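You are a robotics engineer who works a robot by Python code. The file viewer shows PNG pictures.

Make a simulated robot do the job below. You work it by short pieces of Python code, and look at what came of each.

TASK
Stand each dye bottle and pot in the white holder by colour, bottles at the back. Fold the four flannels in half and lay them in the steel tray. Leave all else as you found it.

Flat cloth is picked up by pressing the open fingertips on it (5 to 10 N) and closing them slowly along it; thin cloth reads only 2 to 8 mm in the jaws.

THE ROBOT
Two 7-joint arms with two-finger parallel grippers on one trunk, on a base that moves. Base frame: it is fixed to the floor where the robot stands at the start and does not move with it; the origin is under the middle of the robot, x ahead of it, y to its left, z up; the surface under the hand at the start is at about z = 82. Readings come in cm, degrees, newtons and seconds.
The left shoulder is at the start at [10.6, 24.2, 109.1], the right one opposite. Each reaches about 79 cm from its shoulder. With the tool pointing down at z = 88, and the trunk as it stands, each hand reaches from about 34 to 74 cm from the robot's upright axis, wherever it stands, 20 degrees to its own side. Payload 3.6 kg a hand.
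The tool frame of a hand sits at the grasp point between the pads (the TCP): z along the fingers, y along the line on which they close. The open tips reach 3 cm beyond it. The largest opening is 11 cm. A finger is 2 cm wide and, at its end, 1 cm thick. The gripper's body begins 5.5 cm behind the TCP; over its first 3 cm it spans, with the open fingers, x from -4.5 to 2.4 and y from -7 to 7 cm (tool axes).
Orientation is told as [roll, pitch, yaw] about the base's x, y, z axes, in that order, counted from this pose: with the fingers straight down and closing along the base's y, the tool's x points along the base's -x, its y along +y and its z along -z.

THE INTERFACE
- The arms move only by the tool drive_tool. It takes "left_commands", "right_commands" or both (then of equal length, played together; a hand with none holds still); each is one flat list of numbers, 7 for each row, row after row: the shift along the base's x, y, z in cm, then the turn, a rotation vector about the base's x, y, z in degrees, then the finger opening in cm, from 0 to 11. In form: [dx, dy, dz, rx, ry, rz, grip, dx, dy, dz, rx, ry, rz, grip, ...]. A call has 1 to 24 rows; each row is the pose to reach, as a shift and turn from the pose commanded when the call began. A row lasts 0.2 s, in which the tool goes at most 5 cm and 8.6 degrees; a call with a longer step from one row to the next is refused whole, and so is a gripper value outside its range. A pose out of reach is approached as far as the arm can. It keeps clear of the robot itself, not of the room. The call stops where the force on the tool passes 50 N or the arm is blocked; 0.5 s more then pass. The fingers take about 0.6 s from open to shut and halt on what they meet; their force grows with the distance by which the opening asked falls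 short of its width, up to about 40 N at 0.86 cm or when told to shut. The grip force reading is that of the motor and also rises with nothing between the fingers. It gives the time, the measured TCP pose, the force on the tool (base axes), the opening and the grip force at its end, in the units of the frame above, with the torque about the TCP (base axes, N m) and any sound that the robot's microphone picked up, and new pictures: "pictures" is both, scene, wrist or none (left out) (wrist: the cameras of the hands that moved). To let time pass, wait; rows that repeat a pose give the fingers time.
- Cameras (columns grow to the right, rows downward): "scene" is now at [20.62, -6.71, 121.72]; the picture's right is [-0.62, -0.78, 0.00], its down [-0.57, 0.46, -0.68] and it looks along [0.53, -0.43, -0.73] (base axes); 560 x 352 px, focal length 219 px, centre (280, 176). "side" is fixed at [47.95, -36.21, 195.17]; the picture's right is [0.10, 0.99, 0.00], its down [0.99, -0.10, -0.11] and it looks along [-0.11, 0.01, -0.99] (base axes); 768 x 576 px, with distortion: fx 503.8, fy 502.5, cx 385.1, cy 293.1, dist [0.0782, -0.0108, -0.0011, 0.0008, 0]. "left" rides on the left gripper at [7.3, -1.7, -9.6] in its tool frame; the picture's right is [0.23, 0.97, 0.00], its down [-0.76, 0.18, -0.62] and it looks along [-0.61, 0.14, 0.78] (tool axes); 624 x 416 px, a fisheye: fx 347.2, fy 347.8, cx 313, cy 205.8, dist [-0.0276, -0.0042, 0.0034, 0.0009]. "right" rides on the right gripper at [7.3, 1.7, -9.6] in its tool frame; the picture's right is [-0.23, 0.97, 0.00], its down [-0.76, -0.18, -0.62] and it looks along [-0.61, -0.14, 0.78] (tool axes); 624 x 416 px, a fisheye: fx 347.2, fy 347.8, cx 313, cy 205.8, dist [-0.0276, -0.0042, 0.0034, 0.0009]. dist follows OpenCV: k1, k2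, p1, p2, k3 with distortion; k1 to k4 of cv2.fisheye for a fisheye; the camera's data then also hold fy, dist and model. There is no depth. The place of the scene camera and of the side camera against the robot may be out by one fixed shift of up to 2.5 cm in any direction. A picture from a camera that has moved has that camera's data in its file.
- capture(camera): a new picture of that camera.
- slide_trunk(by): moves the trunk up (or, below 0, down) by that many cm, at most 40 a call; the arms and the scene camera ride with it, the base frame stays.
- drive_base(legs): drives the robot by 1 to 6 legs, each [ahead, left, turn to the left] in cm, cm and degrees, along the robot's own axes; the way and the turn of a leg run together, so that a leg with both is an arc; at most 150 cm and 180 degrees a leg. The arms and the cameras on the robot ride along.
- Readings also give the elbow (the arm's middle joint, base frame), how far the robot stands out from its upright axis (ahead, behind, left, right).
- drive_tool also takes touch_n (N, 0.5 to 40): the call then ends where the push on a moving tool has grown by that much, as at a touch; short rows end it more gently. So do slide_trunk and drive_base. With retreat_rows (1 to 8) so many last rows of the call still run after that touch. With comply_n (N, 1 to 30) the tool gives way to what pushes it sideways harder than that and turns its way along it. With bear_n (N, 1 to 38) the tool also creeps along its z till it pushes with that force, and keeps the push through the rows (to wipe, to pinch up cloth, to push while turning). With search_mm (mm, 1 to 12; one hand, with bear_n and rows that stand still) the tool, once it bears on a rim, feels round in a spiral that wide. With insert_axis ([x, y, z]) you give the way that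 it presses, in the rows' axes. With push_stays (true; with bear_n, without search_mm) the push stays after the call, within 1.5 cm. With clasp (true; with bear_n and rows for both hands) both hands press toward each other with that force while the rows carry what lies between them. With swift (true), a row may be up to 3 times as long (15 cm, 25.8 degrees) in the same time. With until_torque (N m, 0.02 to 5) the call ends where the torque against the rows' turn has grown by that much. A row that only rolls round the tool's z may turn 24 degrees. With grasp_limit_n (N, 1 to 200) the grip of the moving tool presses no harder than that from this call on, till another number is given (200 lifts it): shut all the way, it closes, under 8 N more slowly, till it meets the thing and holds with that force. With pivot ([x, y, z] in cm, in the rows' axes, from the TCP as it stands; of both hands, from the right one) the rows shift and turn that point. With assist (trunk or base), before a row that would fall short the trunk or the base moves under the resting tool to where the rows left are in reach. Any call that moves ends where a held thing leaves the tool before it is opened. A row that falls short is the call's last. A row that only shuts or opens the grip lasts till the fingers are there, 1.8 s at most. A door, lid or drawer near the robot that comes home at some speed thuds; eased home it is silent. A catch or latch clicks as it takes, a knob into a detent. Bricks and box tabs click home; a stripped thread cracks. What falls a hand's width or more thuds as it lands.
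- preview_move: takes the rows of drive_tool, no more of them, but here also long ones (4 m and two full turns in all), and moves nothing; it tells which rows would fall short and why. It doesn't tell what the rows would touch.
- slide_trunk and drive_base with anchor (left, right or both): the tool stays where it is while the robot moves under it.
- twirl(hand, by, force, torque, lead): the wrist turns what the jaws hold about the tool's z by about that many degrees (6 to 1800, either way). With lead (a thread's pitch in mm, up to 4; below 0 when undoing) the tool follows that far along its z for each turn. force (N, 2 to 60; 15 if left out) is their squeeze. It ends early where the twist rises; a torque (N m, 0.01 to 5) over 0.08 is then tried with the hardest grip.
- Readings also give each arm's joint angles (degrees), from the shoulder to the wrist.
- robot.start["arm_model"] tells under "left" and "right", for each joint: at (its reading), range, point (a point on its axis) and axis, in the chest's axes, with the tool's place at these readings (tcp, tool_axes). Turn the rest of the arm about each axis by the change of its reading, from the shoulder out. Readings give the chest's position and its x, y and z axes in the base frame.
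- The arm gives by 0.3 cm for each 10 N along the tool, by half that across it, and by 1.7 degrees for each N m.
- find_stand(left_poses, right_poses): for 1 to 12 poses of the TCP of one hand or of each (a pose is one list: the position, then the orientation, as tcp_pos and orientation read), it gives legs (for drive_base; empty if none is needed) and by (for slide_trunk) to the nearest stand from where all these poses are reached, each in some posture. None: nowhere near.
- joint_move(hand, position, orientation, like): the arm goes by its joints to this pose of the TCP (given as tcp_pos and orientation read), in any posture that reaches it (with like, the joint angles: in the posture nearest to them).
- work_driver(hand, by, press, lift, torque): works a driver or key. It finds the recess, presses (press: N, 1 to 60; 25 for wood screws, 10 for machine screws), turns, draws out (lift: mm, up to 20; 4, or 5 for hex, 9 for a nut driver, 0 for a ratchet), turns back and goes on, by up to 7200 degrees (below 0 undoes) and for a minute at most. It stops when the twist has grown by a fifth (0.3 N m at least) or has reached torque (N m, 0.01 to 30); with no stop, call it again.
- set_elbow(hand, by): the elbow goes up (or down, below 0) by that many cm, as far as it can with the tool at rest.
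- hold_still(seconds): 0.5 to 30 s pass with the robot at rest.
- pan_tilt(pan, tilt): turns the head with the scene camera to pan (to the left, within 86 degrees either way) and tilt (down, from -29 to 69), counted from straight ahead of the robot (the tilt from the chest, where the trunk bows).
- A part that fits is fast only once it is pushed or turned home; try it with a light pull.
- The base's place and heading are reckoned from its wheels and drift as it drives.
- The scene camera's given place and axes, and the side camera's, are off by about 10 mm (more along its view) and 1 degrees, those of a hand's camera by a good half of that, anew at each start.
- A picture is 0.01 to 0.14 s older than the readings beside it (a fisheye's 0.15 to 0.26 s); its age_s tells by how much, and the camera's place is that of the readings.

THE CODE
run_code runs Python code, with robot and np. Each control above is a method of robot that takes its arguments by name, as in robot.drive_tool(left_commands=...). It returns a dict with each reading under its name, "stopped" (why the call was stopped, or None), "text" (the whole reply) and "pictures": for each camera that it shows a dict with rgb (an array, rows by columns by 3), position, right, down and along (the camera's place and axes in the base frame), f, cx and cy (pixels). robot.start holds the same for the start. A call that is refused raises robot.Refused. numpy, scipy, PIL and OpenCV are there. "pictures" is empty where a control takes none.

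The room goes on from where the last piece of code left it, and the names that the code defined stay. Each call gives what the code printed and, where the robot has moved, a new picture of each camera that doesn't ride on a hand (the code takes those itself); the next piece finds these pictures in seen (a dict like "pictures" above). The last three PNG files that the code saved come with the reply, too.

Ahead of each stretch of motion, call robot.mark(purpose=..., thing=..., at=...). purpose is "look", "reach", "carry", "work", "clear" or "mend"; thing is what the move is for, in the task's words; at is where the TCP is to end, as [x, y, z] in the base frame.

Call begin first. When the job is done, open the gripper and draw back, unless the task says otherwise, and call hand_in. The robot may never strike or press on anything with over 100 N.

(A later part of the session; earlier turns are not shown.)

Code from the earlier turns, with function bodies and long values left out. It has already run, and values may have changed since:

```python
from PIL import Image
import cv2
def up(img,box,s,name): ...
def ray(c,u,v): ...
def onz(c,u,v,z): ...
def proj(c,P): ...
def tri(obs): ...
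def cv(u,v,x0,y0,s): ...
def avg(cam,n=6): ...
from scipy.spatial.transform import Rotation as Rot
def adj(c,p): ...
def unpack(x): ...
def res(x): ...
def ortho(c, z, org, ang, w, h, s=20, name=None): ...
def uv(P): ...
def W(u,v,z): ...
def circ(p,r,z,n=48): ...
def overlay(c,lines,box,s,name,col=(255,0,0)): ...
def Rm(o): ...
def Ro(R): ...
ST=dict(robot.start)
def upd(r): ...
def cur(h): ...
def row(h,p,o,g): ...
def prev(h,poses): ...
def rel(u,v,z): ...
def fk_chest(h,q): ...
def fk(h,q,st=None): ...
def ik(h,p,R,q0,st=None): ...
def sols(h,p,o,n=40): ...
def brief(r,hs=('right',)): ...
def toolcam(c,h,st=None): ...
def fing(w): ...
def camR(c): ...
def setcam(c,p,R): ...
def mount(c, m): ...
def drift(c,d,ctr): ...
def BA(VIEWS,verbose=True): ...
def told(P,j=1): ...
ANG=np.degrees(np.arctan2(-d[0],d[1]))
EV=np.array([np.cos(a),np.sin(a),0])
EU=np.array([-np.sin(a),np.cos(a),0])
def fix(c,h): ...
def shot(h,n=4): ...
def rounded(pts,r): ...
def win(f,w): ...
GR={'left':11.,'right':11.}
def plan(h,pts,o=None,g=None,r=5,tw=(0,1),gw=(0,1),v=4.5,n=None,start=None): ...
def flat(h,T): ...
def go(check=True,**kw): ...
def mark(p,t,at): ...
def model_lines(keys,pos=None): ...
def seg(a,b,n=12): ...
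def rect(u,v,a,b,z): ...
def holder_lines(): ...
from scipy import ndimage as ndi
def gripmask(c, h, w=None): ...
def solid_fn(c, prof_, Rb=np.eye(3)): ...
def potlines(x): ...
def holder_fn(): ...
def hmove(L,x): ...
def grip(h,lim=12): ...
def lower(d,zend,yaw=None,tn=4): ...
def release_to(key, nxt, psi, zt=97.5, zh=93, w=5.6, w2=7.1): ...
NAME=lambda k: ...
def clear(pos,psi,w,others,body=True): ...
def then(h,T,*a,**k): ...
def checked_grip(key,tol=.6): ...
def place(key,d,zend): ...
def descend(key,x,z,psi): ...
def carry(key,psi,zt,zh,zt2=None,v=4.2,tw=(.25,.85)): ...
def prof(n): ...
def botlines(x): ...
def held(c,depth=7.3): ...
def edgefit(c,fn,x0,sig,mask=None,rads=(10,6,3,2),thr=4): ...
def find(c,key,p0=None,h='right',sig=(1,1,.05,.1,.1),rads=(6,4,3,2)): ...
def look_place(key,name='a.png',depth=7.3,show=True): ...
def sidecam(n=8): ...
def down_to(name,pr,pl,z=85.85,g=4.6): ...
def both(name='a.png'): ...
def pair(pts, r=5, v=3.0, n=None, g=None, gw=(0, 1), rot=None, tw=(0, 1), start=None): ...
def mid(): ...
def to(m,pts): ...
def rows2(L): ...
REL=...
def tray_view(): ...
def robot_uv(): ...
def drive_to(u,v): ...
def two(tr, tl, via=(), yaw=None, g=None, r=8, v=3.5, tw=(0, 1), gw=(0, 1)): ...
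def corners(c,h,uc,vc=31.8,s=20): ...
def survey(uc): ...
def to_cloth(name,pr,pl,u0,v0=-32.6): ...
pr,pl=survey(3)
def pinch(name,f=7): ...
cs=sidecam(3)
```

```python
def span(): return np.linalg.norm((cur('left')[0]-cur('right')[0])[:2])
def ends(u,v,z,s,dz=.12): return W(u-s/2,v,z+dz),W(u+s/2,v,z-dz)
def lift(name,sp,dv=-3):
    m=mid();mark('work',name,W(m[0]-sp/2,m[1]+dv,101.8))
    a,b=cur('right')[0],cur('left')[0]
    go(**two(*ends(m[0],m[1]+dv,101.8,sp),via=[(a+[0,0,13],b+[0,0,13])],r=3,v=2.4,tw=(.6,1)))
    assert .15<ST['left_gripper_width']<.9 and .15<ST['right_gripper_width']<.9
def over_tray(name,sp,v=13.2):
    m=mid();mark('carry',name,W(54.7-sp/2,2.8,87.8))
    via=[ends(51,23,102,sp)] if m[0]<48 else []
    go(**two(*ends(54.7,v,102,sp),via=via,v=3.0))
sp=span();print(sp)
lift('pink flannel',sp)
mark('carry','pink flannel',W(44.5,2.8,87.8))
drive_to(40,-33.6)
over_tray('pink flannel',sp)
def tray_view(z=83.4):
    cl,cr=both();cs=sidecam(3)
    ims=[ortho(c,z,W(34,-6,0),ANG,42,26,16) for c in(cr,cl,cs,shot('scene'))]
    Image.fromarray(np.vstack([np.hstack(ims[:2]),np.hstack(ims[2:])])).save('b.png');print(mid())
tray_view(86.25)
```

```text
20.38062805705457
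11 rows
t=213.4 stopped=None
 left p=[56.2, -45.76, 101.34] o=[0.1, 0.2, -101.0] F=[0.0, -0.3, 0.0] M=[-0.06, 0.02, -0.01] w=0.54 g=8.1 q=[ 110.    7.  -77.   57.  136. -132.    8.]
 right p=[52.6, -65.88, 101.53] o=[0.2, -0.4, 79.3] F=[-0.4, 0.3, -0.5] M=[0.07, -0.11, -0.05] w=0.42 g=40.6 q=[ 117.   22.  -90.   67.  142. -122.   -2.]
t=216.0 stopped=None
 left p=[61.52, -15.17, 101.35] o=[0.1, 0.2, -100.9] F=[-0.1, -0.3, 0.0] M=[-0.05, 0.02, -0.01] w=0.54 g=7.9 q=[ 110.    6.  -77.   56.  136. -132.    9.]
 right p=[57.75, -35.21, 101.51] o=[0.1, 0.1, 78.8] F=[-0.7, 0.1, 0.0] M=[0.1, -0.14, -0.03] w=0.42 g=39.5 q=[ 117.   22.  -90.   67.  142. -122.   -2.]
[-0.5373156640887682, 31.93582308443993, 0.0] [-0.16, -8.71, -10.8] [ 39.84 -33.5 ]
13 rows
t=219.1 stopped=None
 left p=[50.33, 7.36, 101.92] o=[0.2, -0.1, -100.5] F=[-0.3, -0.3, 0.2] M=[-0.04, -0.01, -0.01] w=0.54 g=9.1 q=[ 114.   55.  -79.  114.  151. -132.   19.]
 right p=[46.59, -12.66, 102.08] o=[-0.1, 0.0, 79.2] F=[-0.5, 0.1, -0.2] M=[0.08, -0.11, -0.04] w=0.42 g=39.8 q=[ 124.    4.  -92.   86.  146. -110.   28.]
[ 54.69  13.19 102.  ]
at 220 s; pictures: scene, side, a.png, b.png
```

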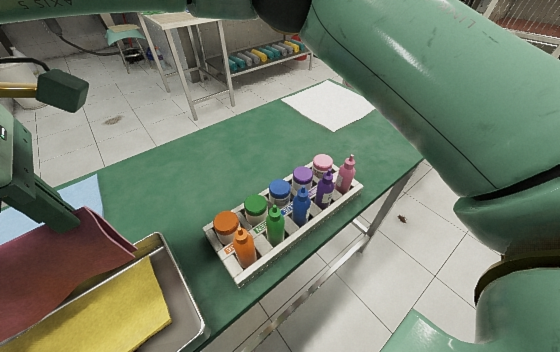

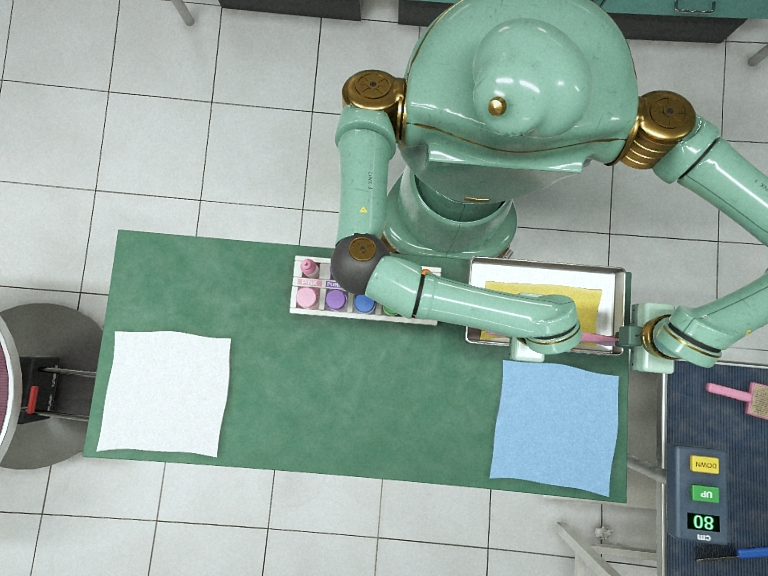

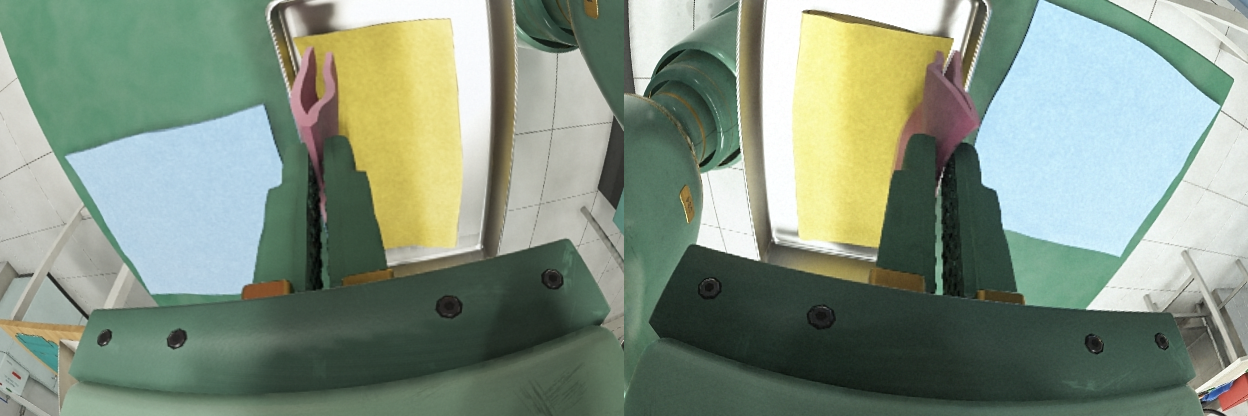

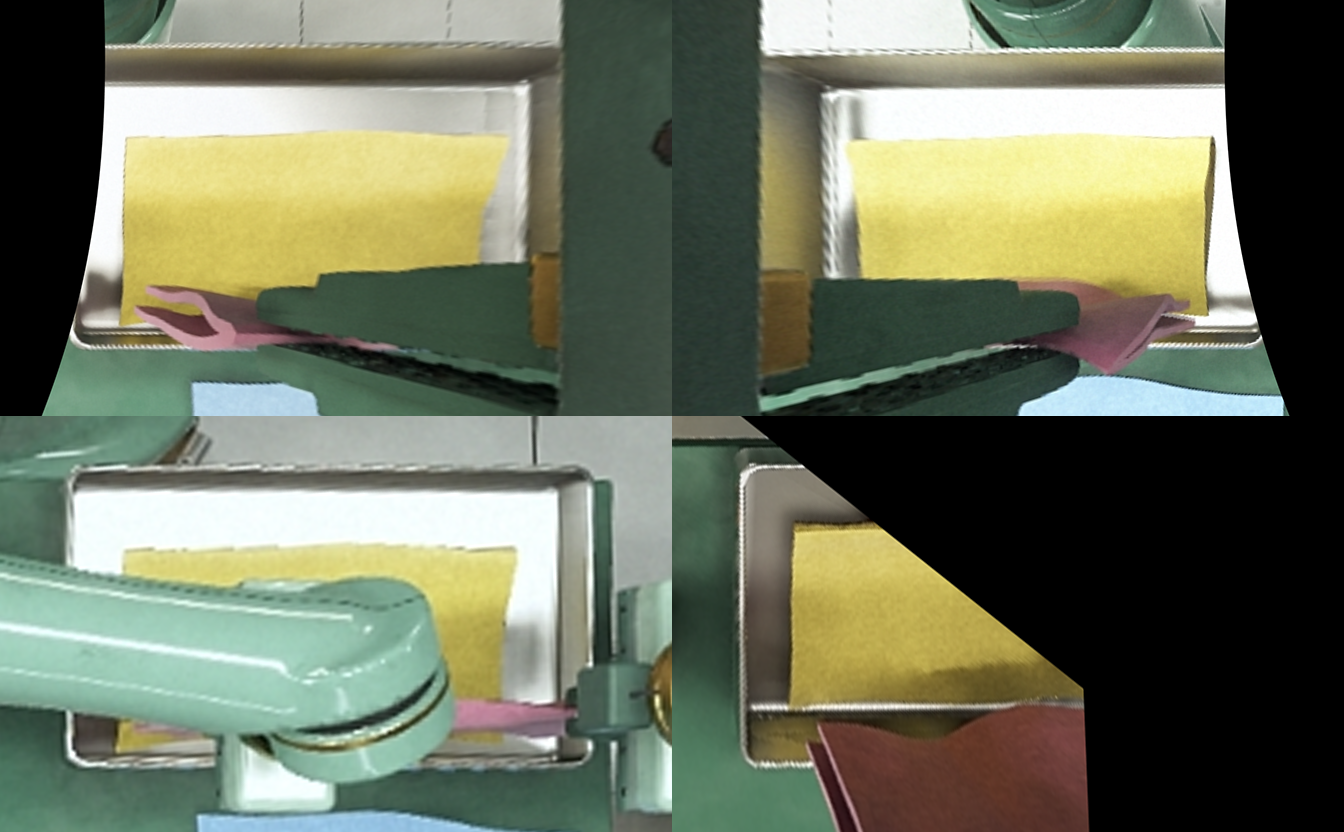

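```python
def lay(name,ze,ve=3.0,vs=13.1):
    m=mid();mark('carry',name,W(44.5,ve,ze))
    go(**pair(to(m,[(54.7,vs,ze+10.4),(54.7,ve+6.2,ze+5.6),(54.7,ve+2.2,ze+1.4),(54.7,ve,ze)]),r=3,v=1.7))
lay('pink flannel',88.1)
cl,cr=both()
```

```text
16 rows
t=223.8 stopped=None
 left p=[40.32, 9.23, 88.0] o=[0.1, 0.0, -100.4] F=[0.2, -0.2, 0.2] M=[-0.09, 0.05, -0.01] w=0.54 g=8.7 q=[  90.   68.  -79.  141.  122. -113.   20.]
 right p=[36.51, -10.81, 88.27] o=[-0.1, 0.2, 79.4] F=[-0.3, 0.3, -0.1] M=[0.09, -0.09, -0.05] w=0.42 g=40.2 q=[ 112.    3. -100.  111.  122.  -93.   45.]
at 224 s; pictures: scene, side, a.png
```

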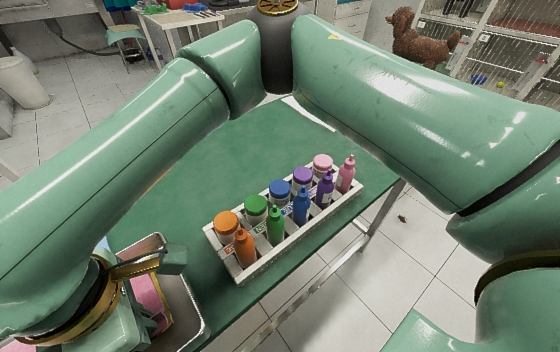

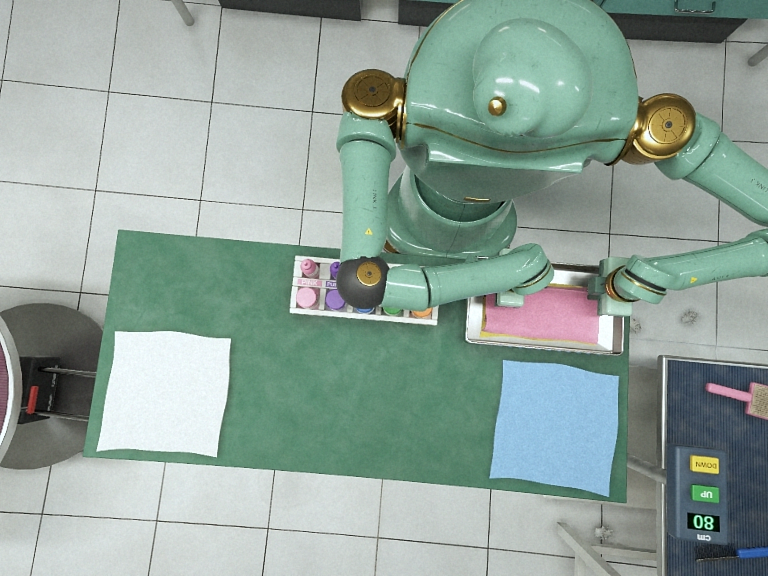

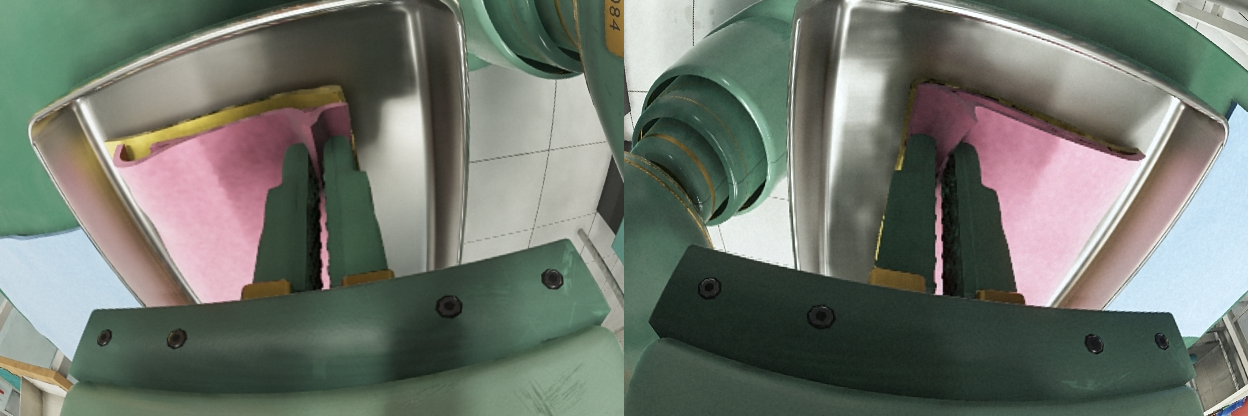

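```python
cr=shot('right',8);cl=shot('left',8)
def gam(c,g=.7): d=dict(c);d['rgb']=(255*(c['rgb']/255.)**g).astype(np.uint8);return d
up(gam(cr)['rgb'],(85,60,385,260),5,'a.png');up(gam(cl)['rgb'],(250,60,550,260),5,'b.png')
up(avg('side',8)['rgb'],(460,250,640,360),8,'c.png')
```

```text
at 224 s; pictures: a.png, b.png, c.png
```

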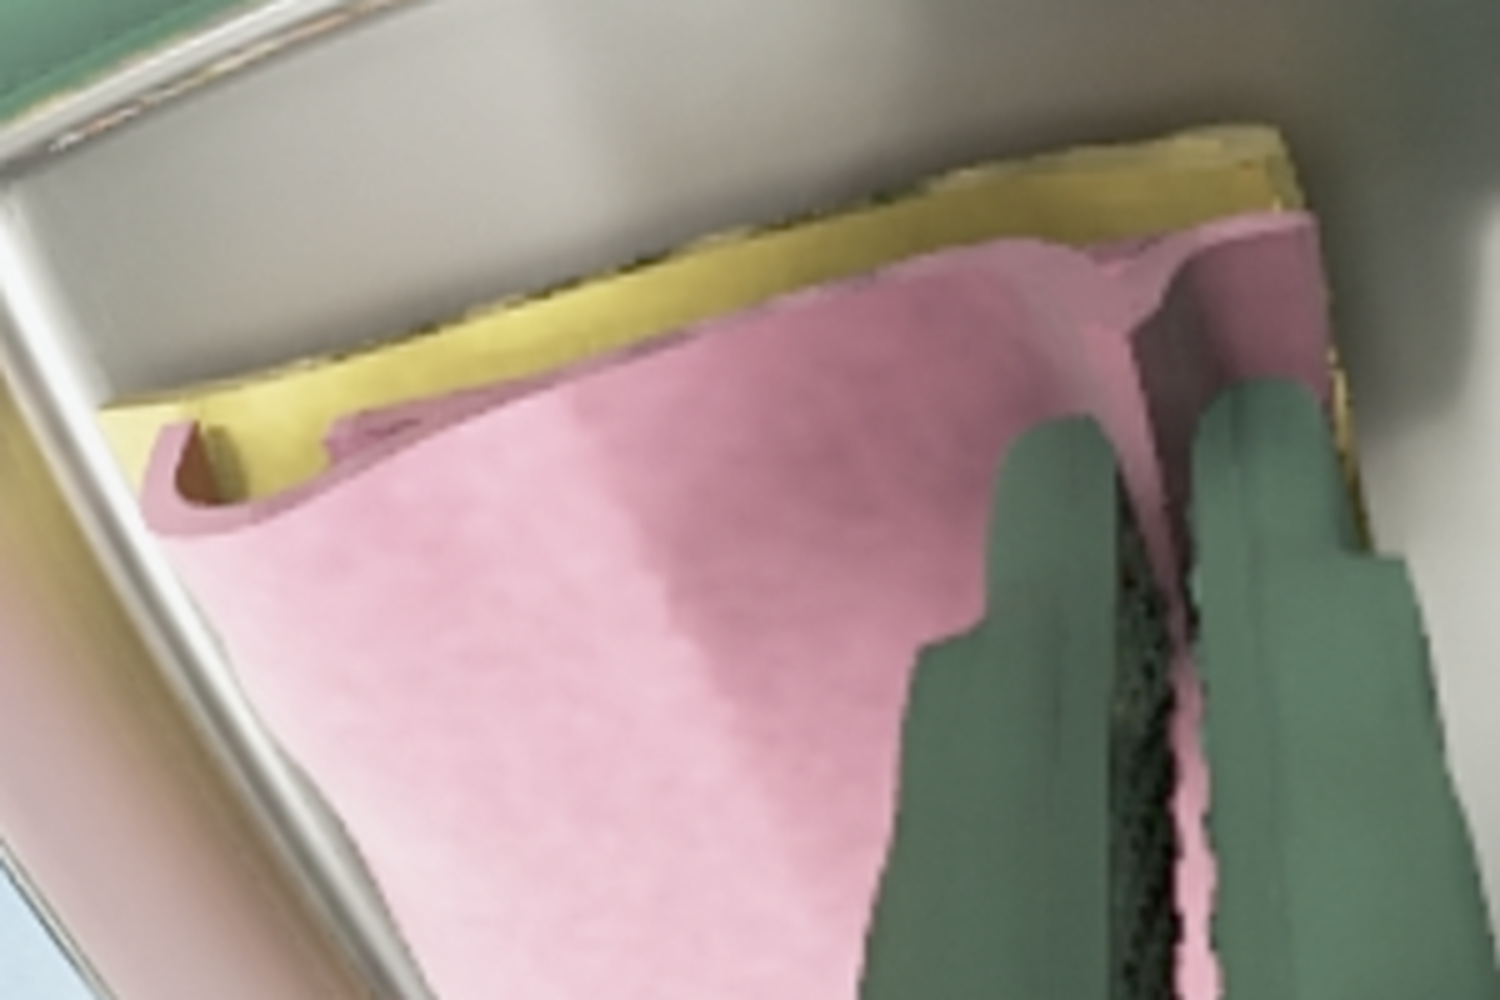

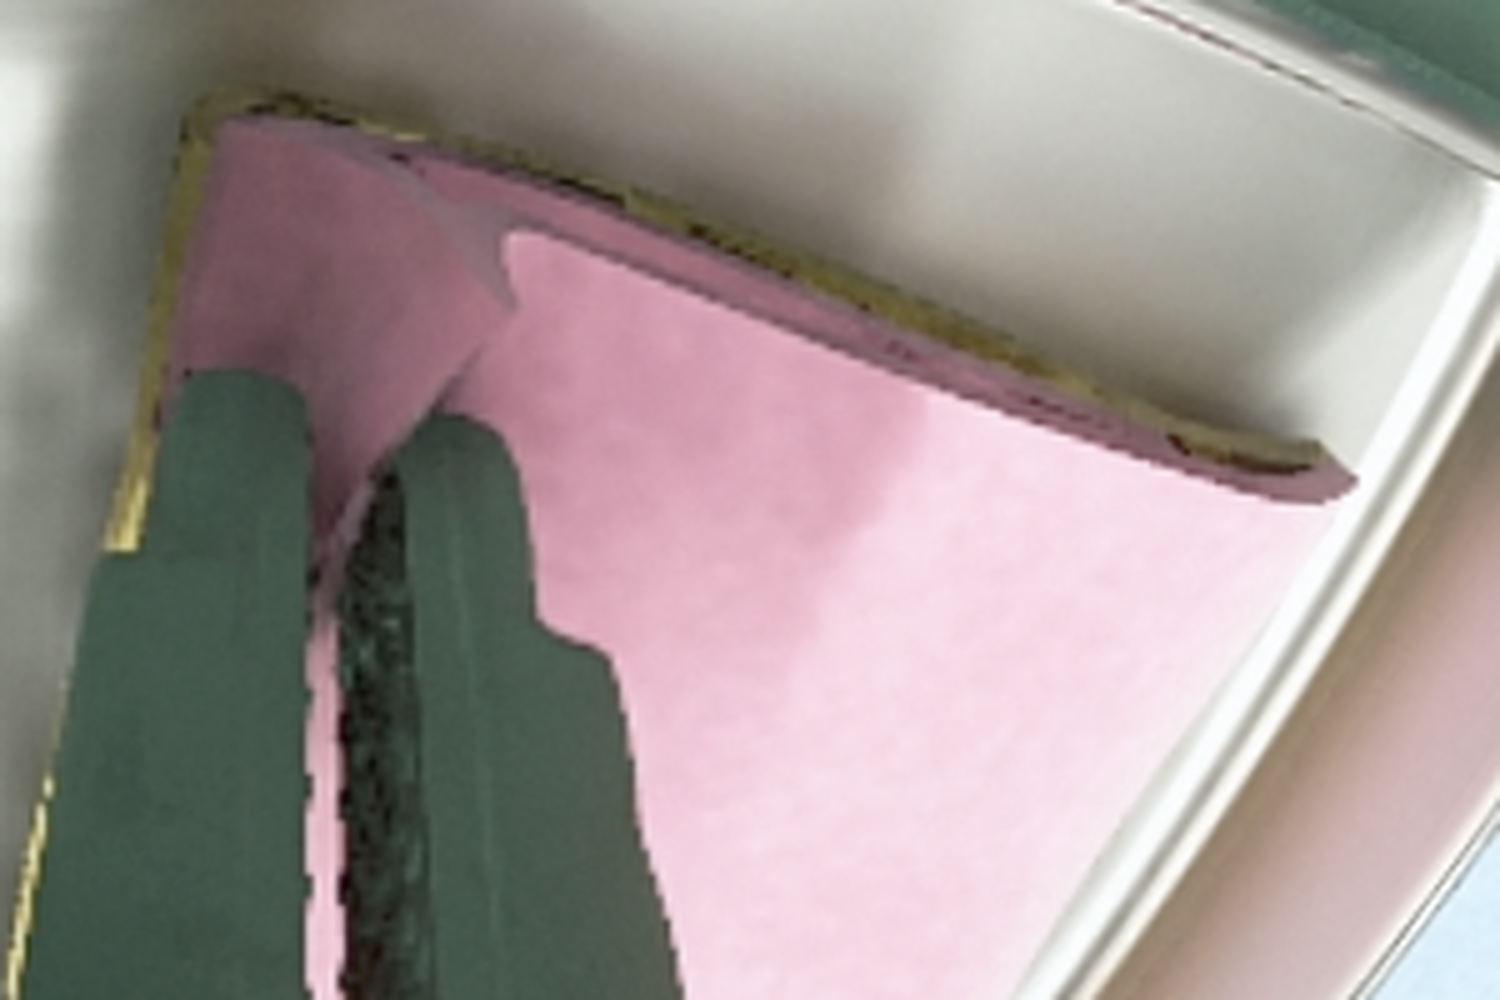

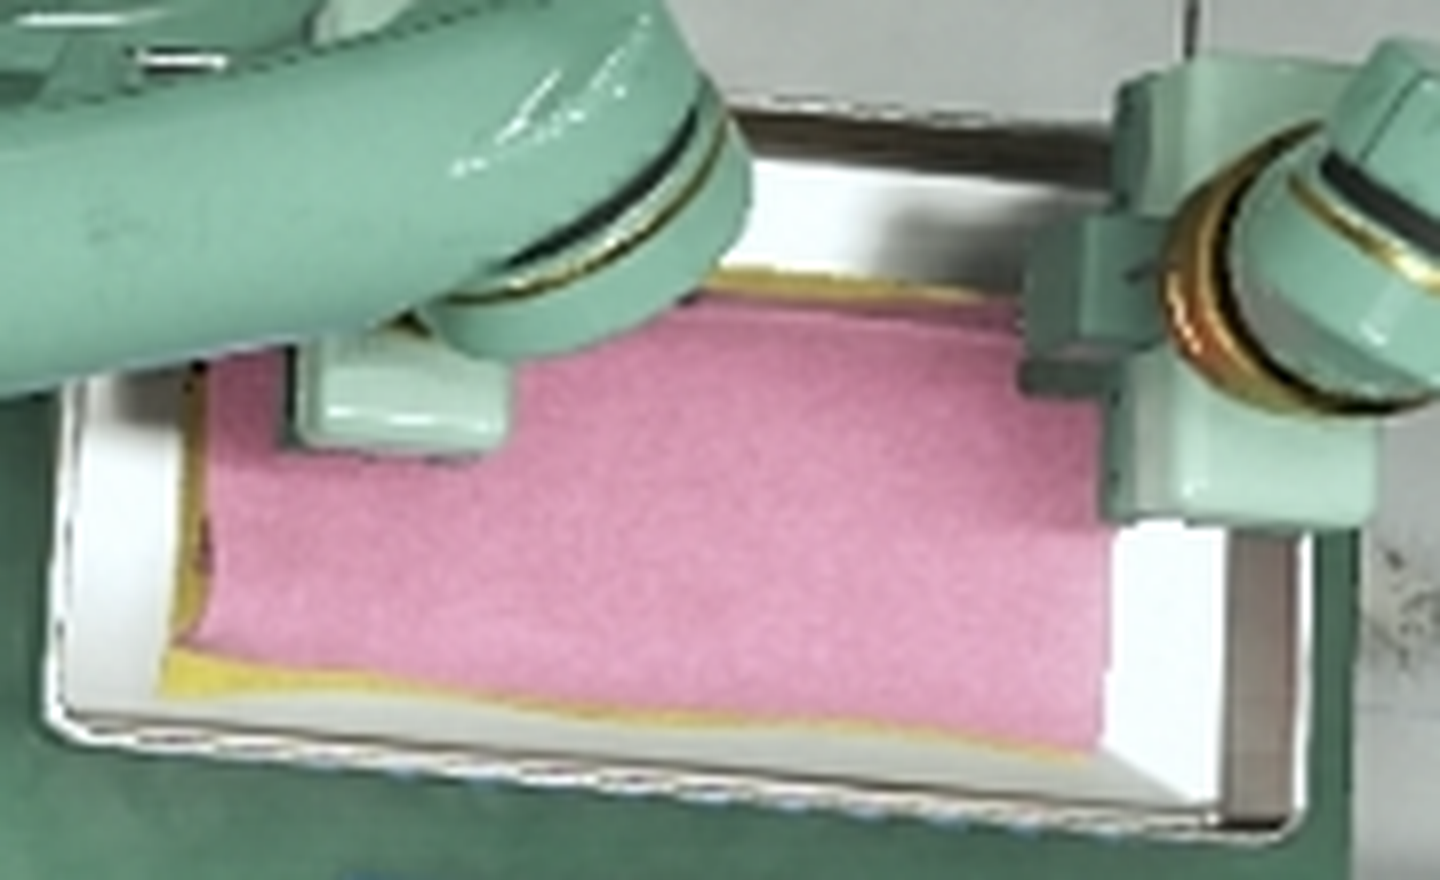

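```python
mark('mend','pink flannel',cur('right')[0]-2.2*EV)
r=robot.drive_base(legs=[[-2.2,0,0]]);brief(r,('left','right'));print(mid(),robot_uv())
cr=shot('right',8);cl=shot('left',8)
up(gam(cr)['rgb'],(85,60,435,260),4,'a.png');up(gam(cl)['rgb'],(200,60,550,260),4,'b.png')
```

```text
t=225.2 stopped=None
 left p=[38.19, 9.65, 88.0] o=[0.1, 0.0, -100.4] F=[-0.3, -0.3, 0.2] M=[-0.05, -0.01, -0.01] w=0.54 g=8.5 q=[  90.   68.  -79.  140.  122. -113.   20.]
 right p=[34.47, -10.41, 88.22] o=[-0.1, 0.2, 79.4] F=[-0.3, 0.3, 0.1] M=[0.06, -0.07, -0.05] w=0.42 g=40.0 q=[ 112.    3. -100.  111.  122.  -93.   44.]
[54.7   0.85 88.11] [ 39.4  -35.65]
at 225 s; pictures: scene, side, a.png, b.png
```

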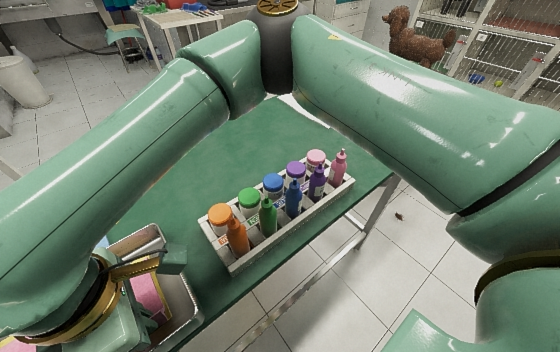

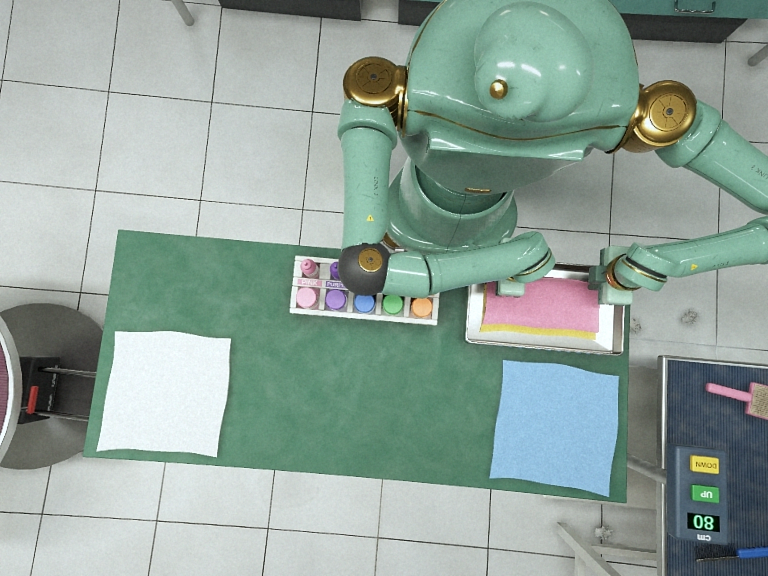

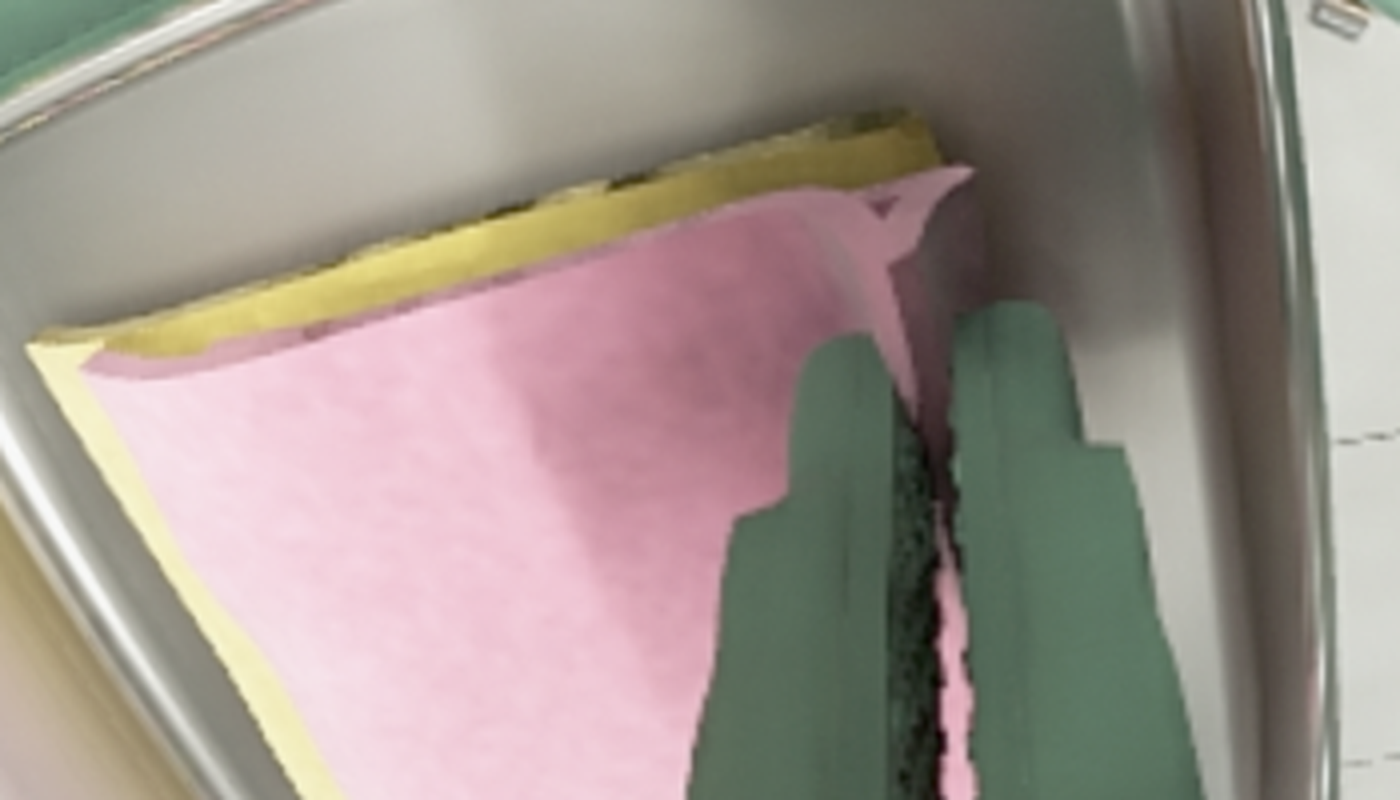

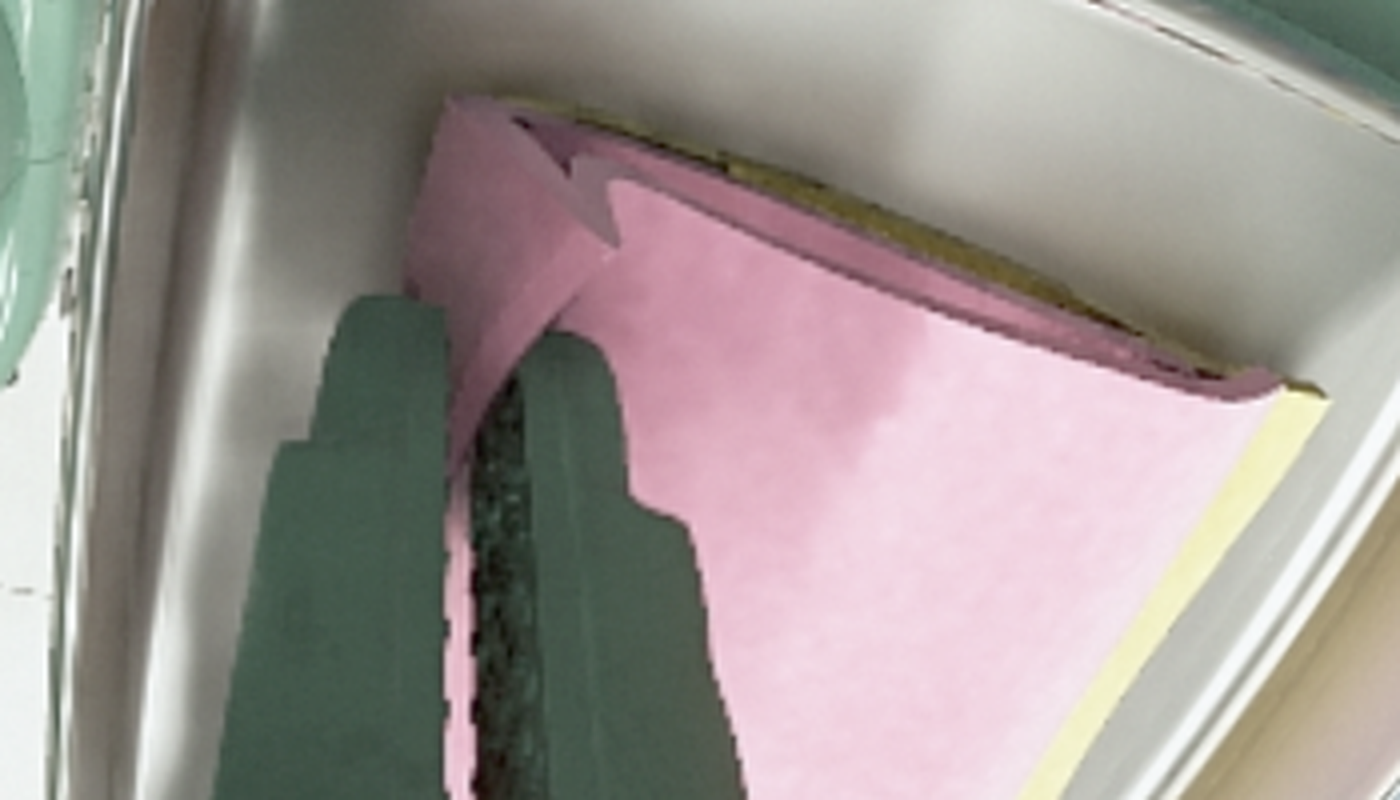

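```python
m=mid();mark('mend','pink flannel',W(44.4,20.5,98))
go(**pair(to(m,[(54.6,4,94.5),(54.6,10,101.5),(54.5,20.8,103),(54.4,20.8,98)]),r=[4,4,3],v=2.6))
cl,cr=both('b.png')
def sweep(name,ze,ve=2.7,u=54.4,purpose='carry'):
    m=mid();mark(purpose,name,W(u-10.2,ve,ze))
    go(**pair(to(m,[(u,14,max(95,ze+6)),(u,ve+5.4,ze+2.7),(u,ve+1.9,ze+.6),(u,ve,ze)]),r=3,v=1.7))
def closeup():
    cr=shot('right',6);cl=shot('left',6);im=np.vstack([gam(cr)['rgb'][60:240,70:420],gam(cl)['rgb'][60:240,210:560]]);up(im,(0,0,350,360),4,'a.png')
sweep('pink flannel',88.1,purpose='mend')
closeup()
```

```text
17 rows
t=229.1 stopped=None
 left p=[57.76, 5.66, 97.84] o=[0.1, 0.0, -100.5] F=[-0.5, -0.3, 0.0] M=[-0.02, -0.04, -0.01] w=0.54 g=8.3 q=[ 103.   43.  -75.   91.  138. -132.    6.]
 right p=[54.01, -14.39, 98.06] o=[-0.1, 0.2, 79.5] F=[-0.2, 0.1, -0.4] M=[0.08, -0.06, -0.04] w=0.42 g=39.6 q=[ 116.   -3.  -93.   61.  139. -113.   11.]
17 rows
t=233.6 stopped=None
 left p=[39.94, 9.04, 88.07] o=[0.1, 0.0, -100.5] F=[0.0, -0.5, 0.6] M=[-0.07, -0.02, -0.01] w=0.54 g=8.6 q=[  88.   65.  -77.  137.  123. -115.   19.]
 right p=[36.2, -11.01, 88.24] o=[-0.1, 0.1, 79.3] F=[0.0, 0.2, 0.1] M=[0.1, -0.13, -0.04] w=0.42 g=39.6 q=[ 112.    4. -100.  108.  123.  -94.   41.]
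at 234 s; pictures: scene, side, b.png, a.png
```

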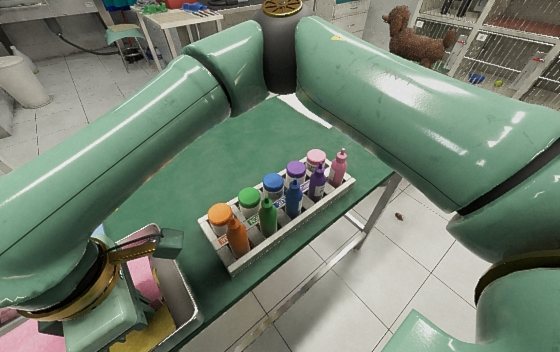

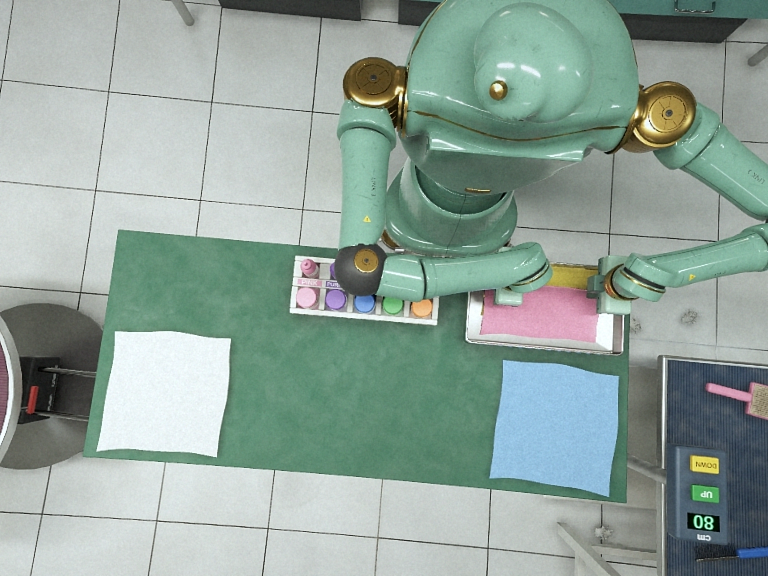

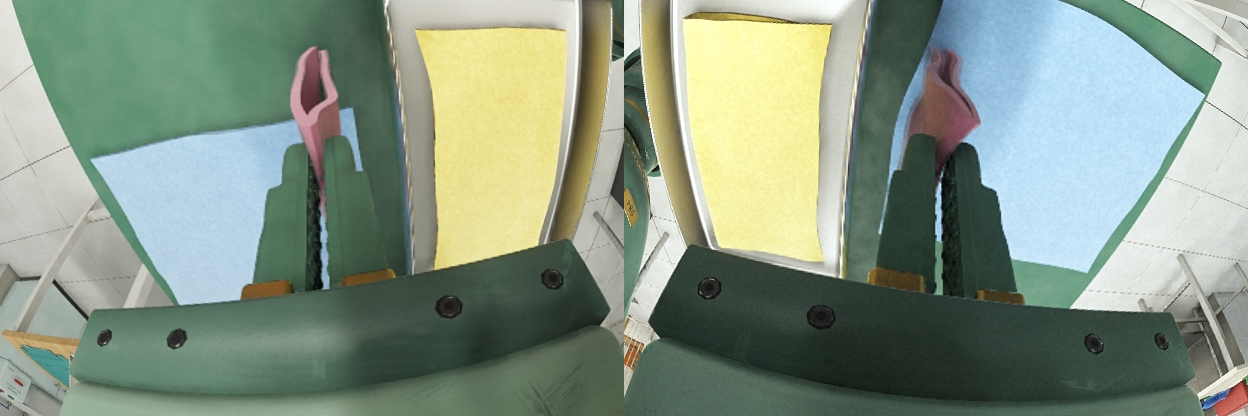

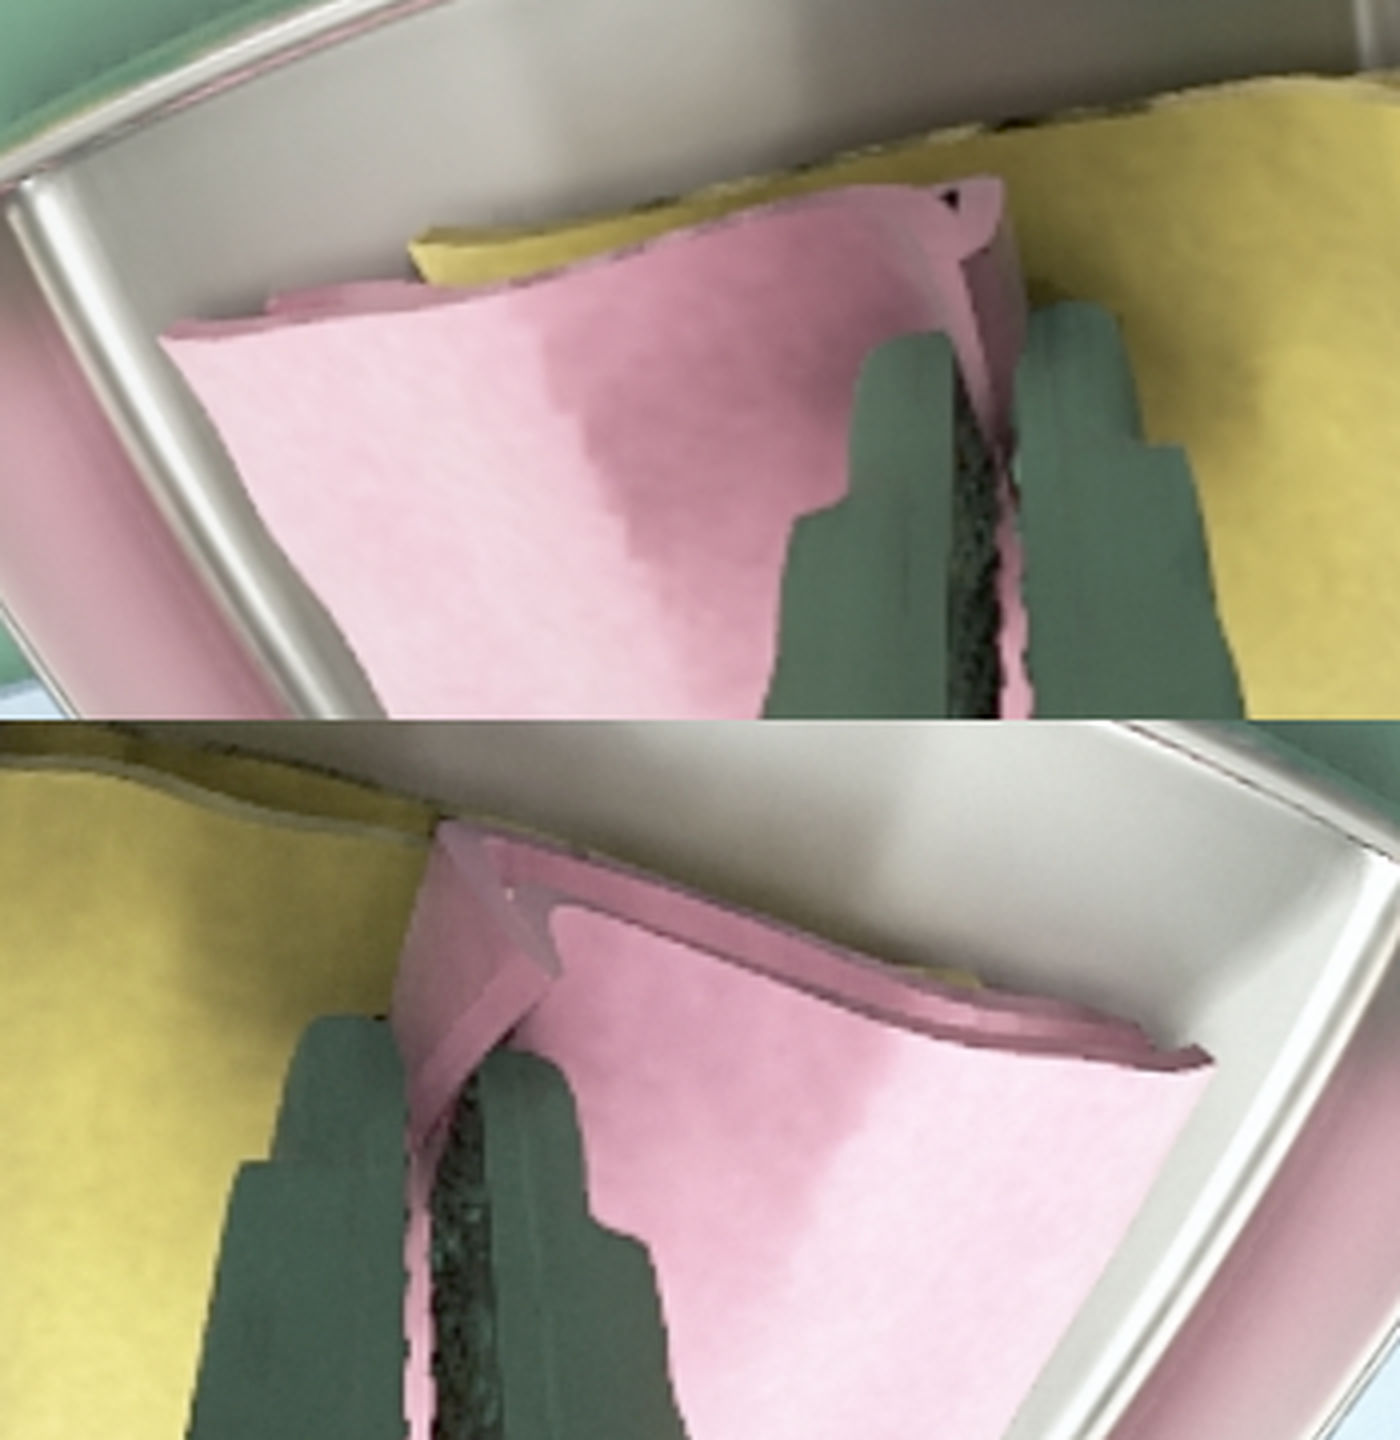

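```python
cr=shot('right',6);cl=shot('left',6)
up(gam(cr)['rgb'],(250,20,550,280),4,'a.png');up(gam(cl)['rgb'],(90,20,390,280),4,'b.png')
cs=sidecam(6);ims=[ortho(c,83.3,W(34,-6,0),ANG,42,26,16) for c in(cr,cl,cs,shot('scene'))]
Image.fromarray(np.vstack([np.hstack(ims[:2]),np.hstack(ims[2:])])).save('c.png')
```

```text
at 234 s; pictures: a.png, b.png, c.png
```

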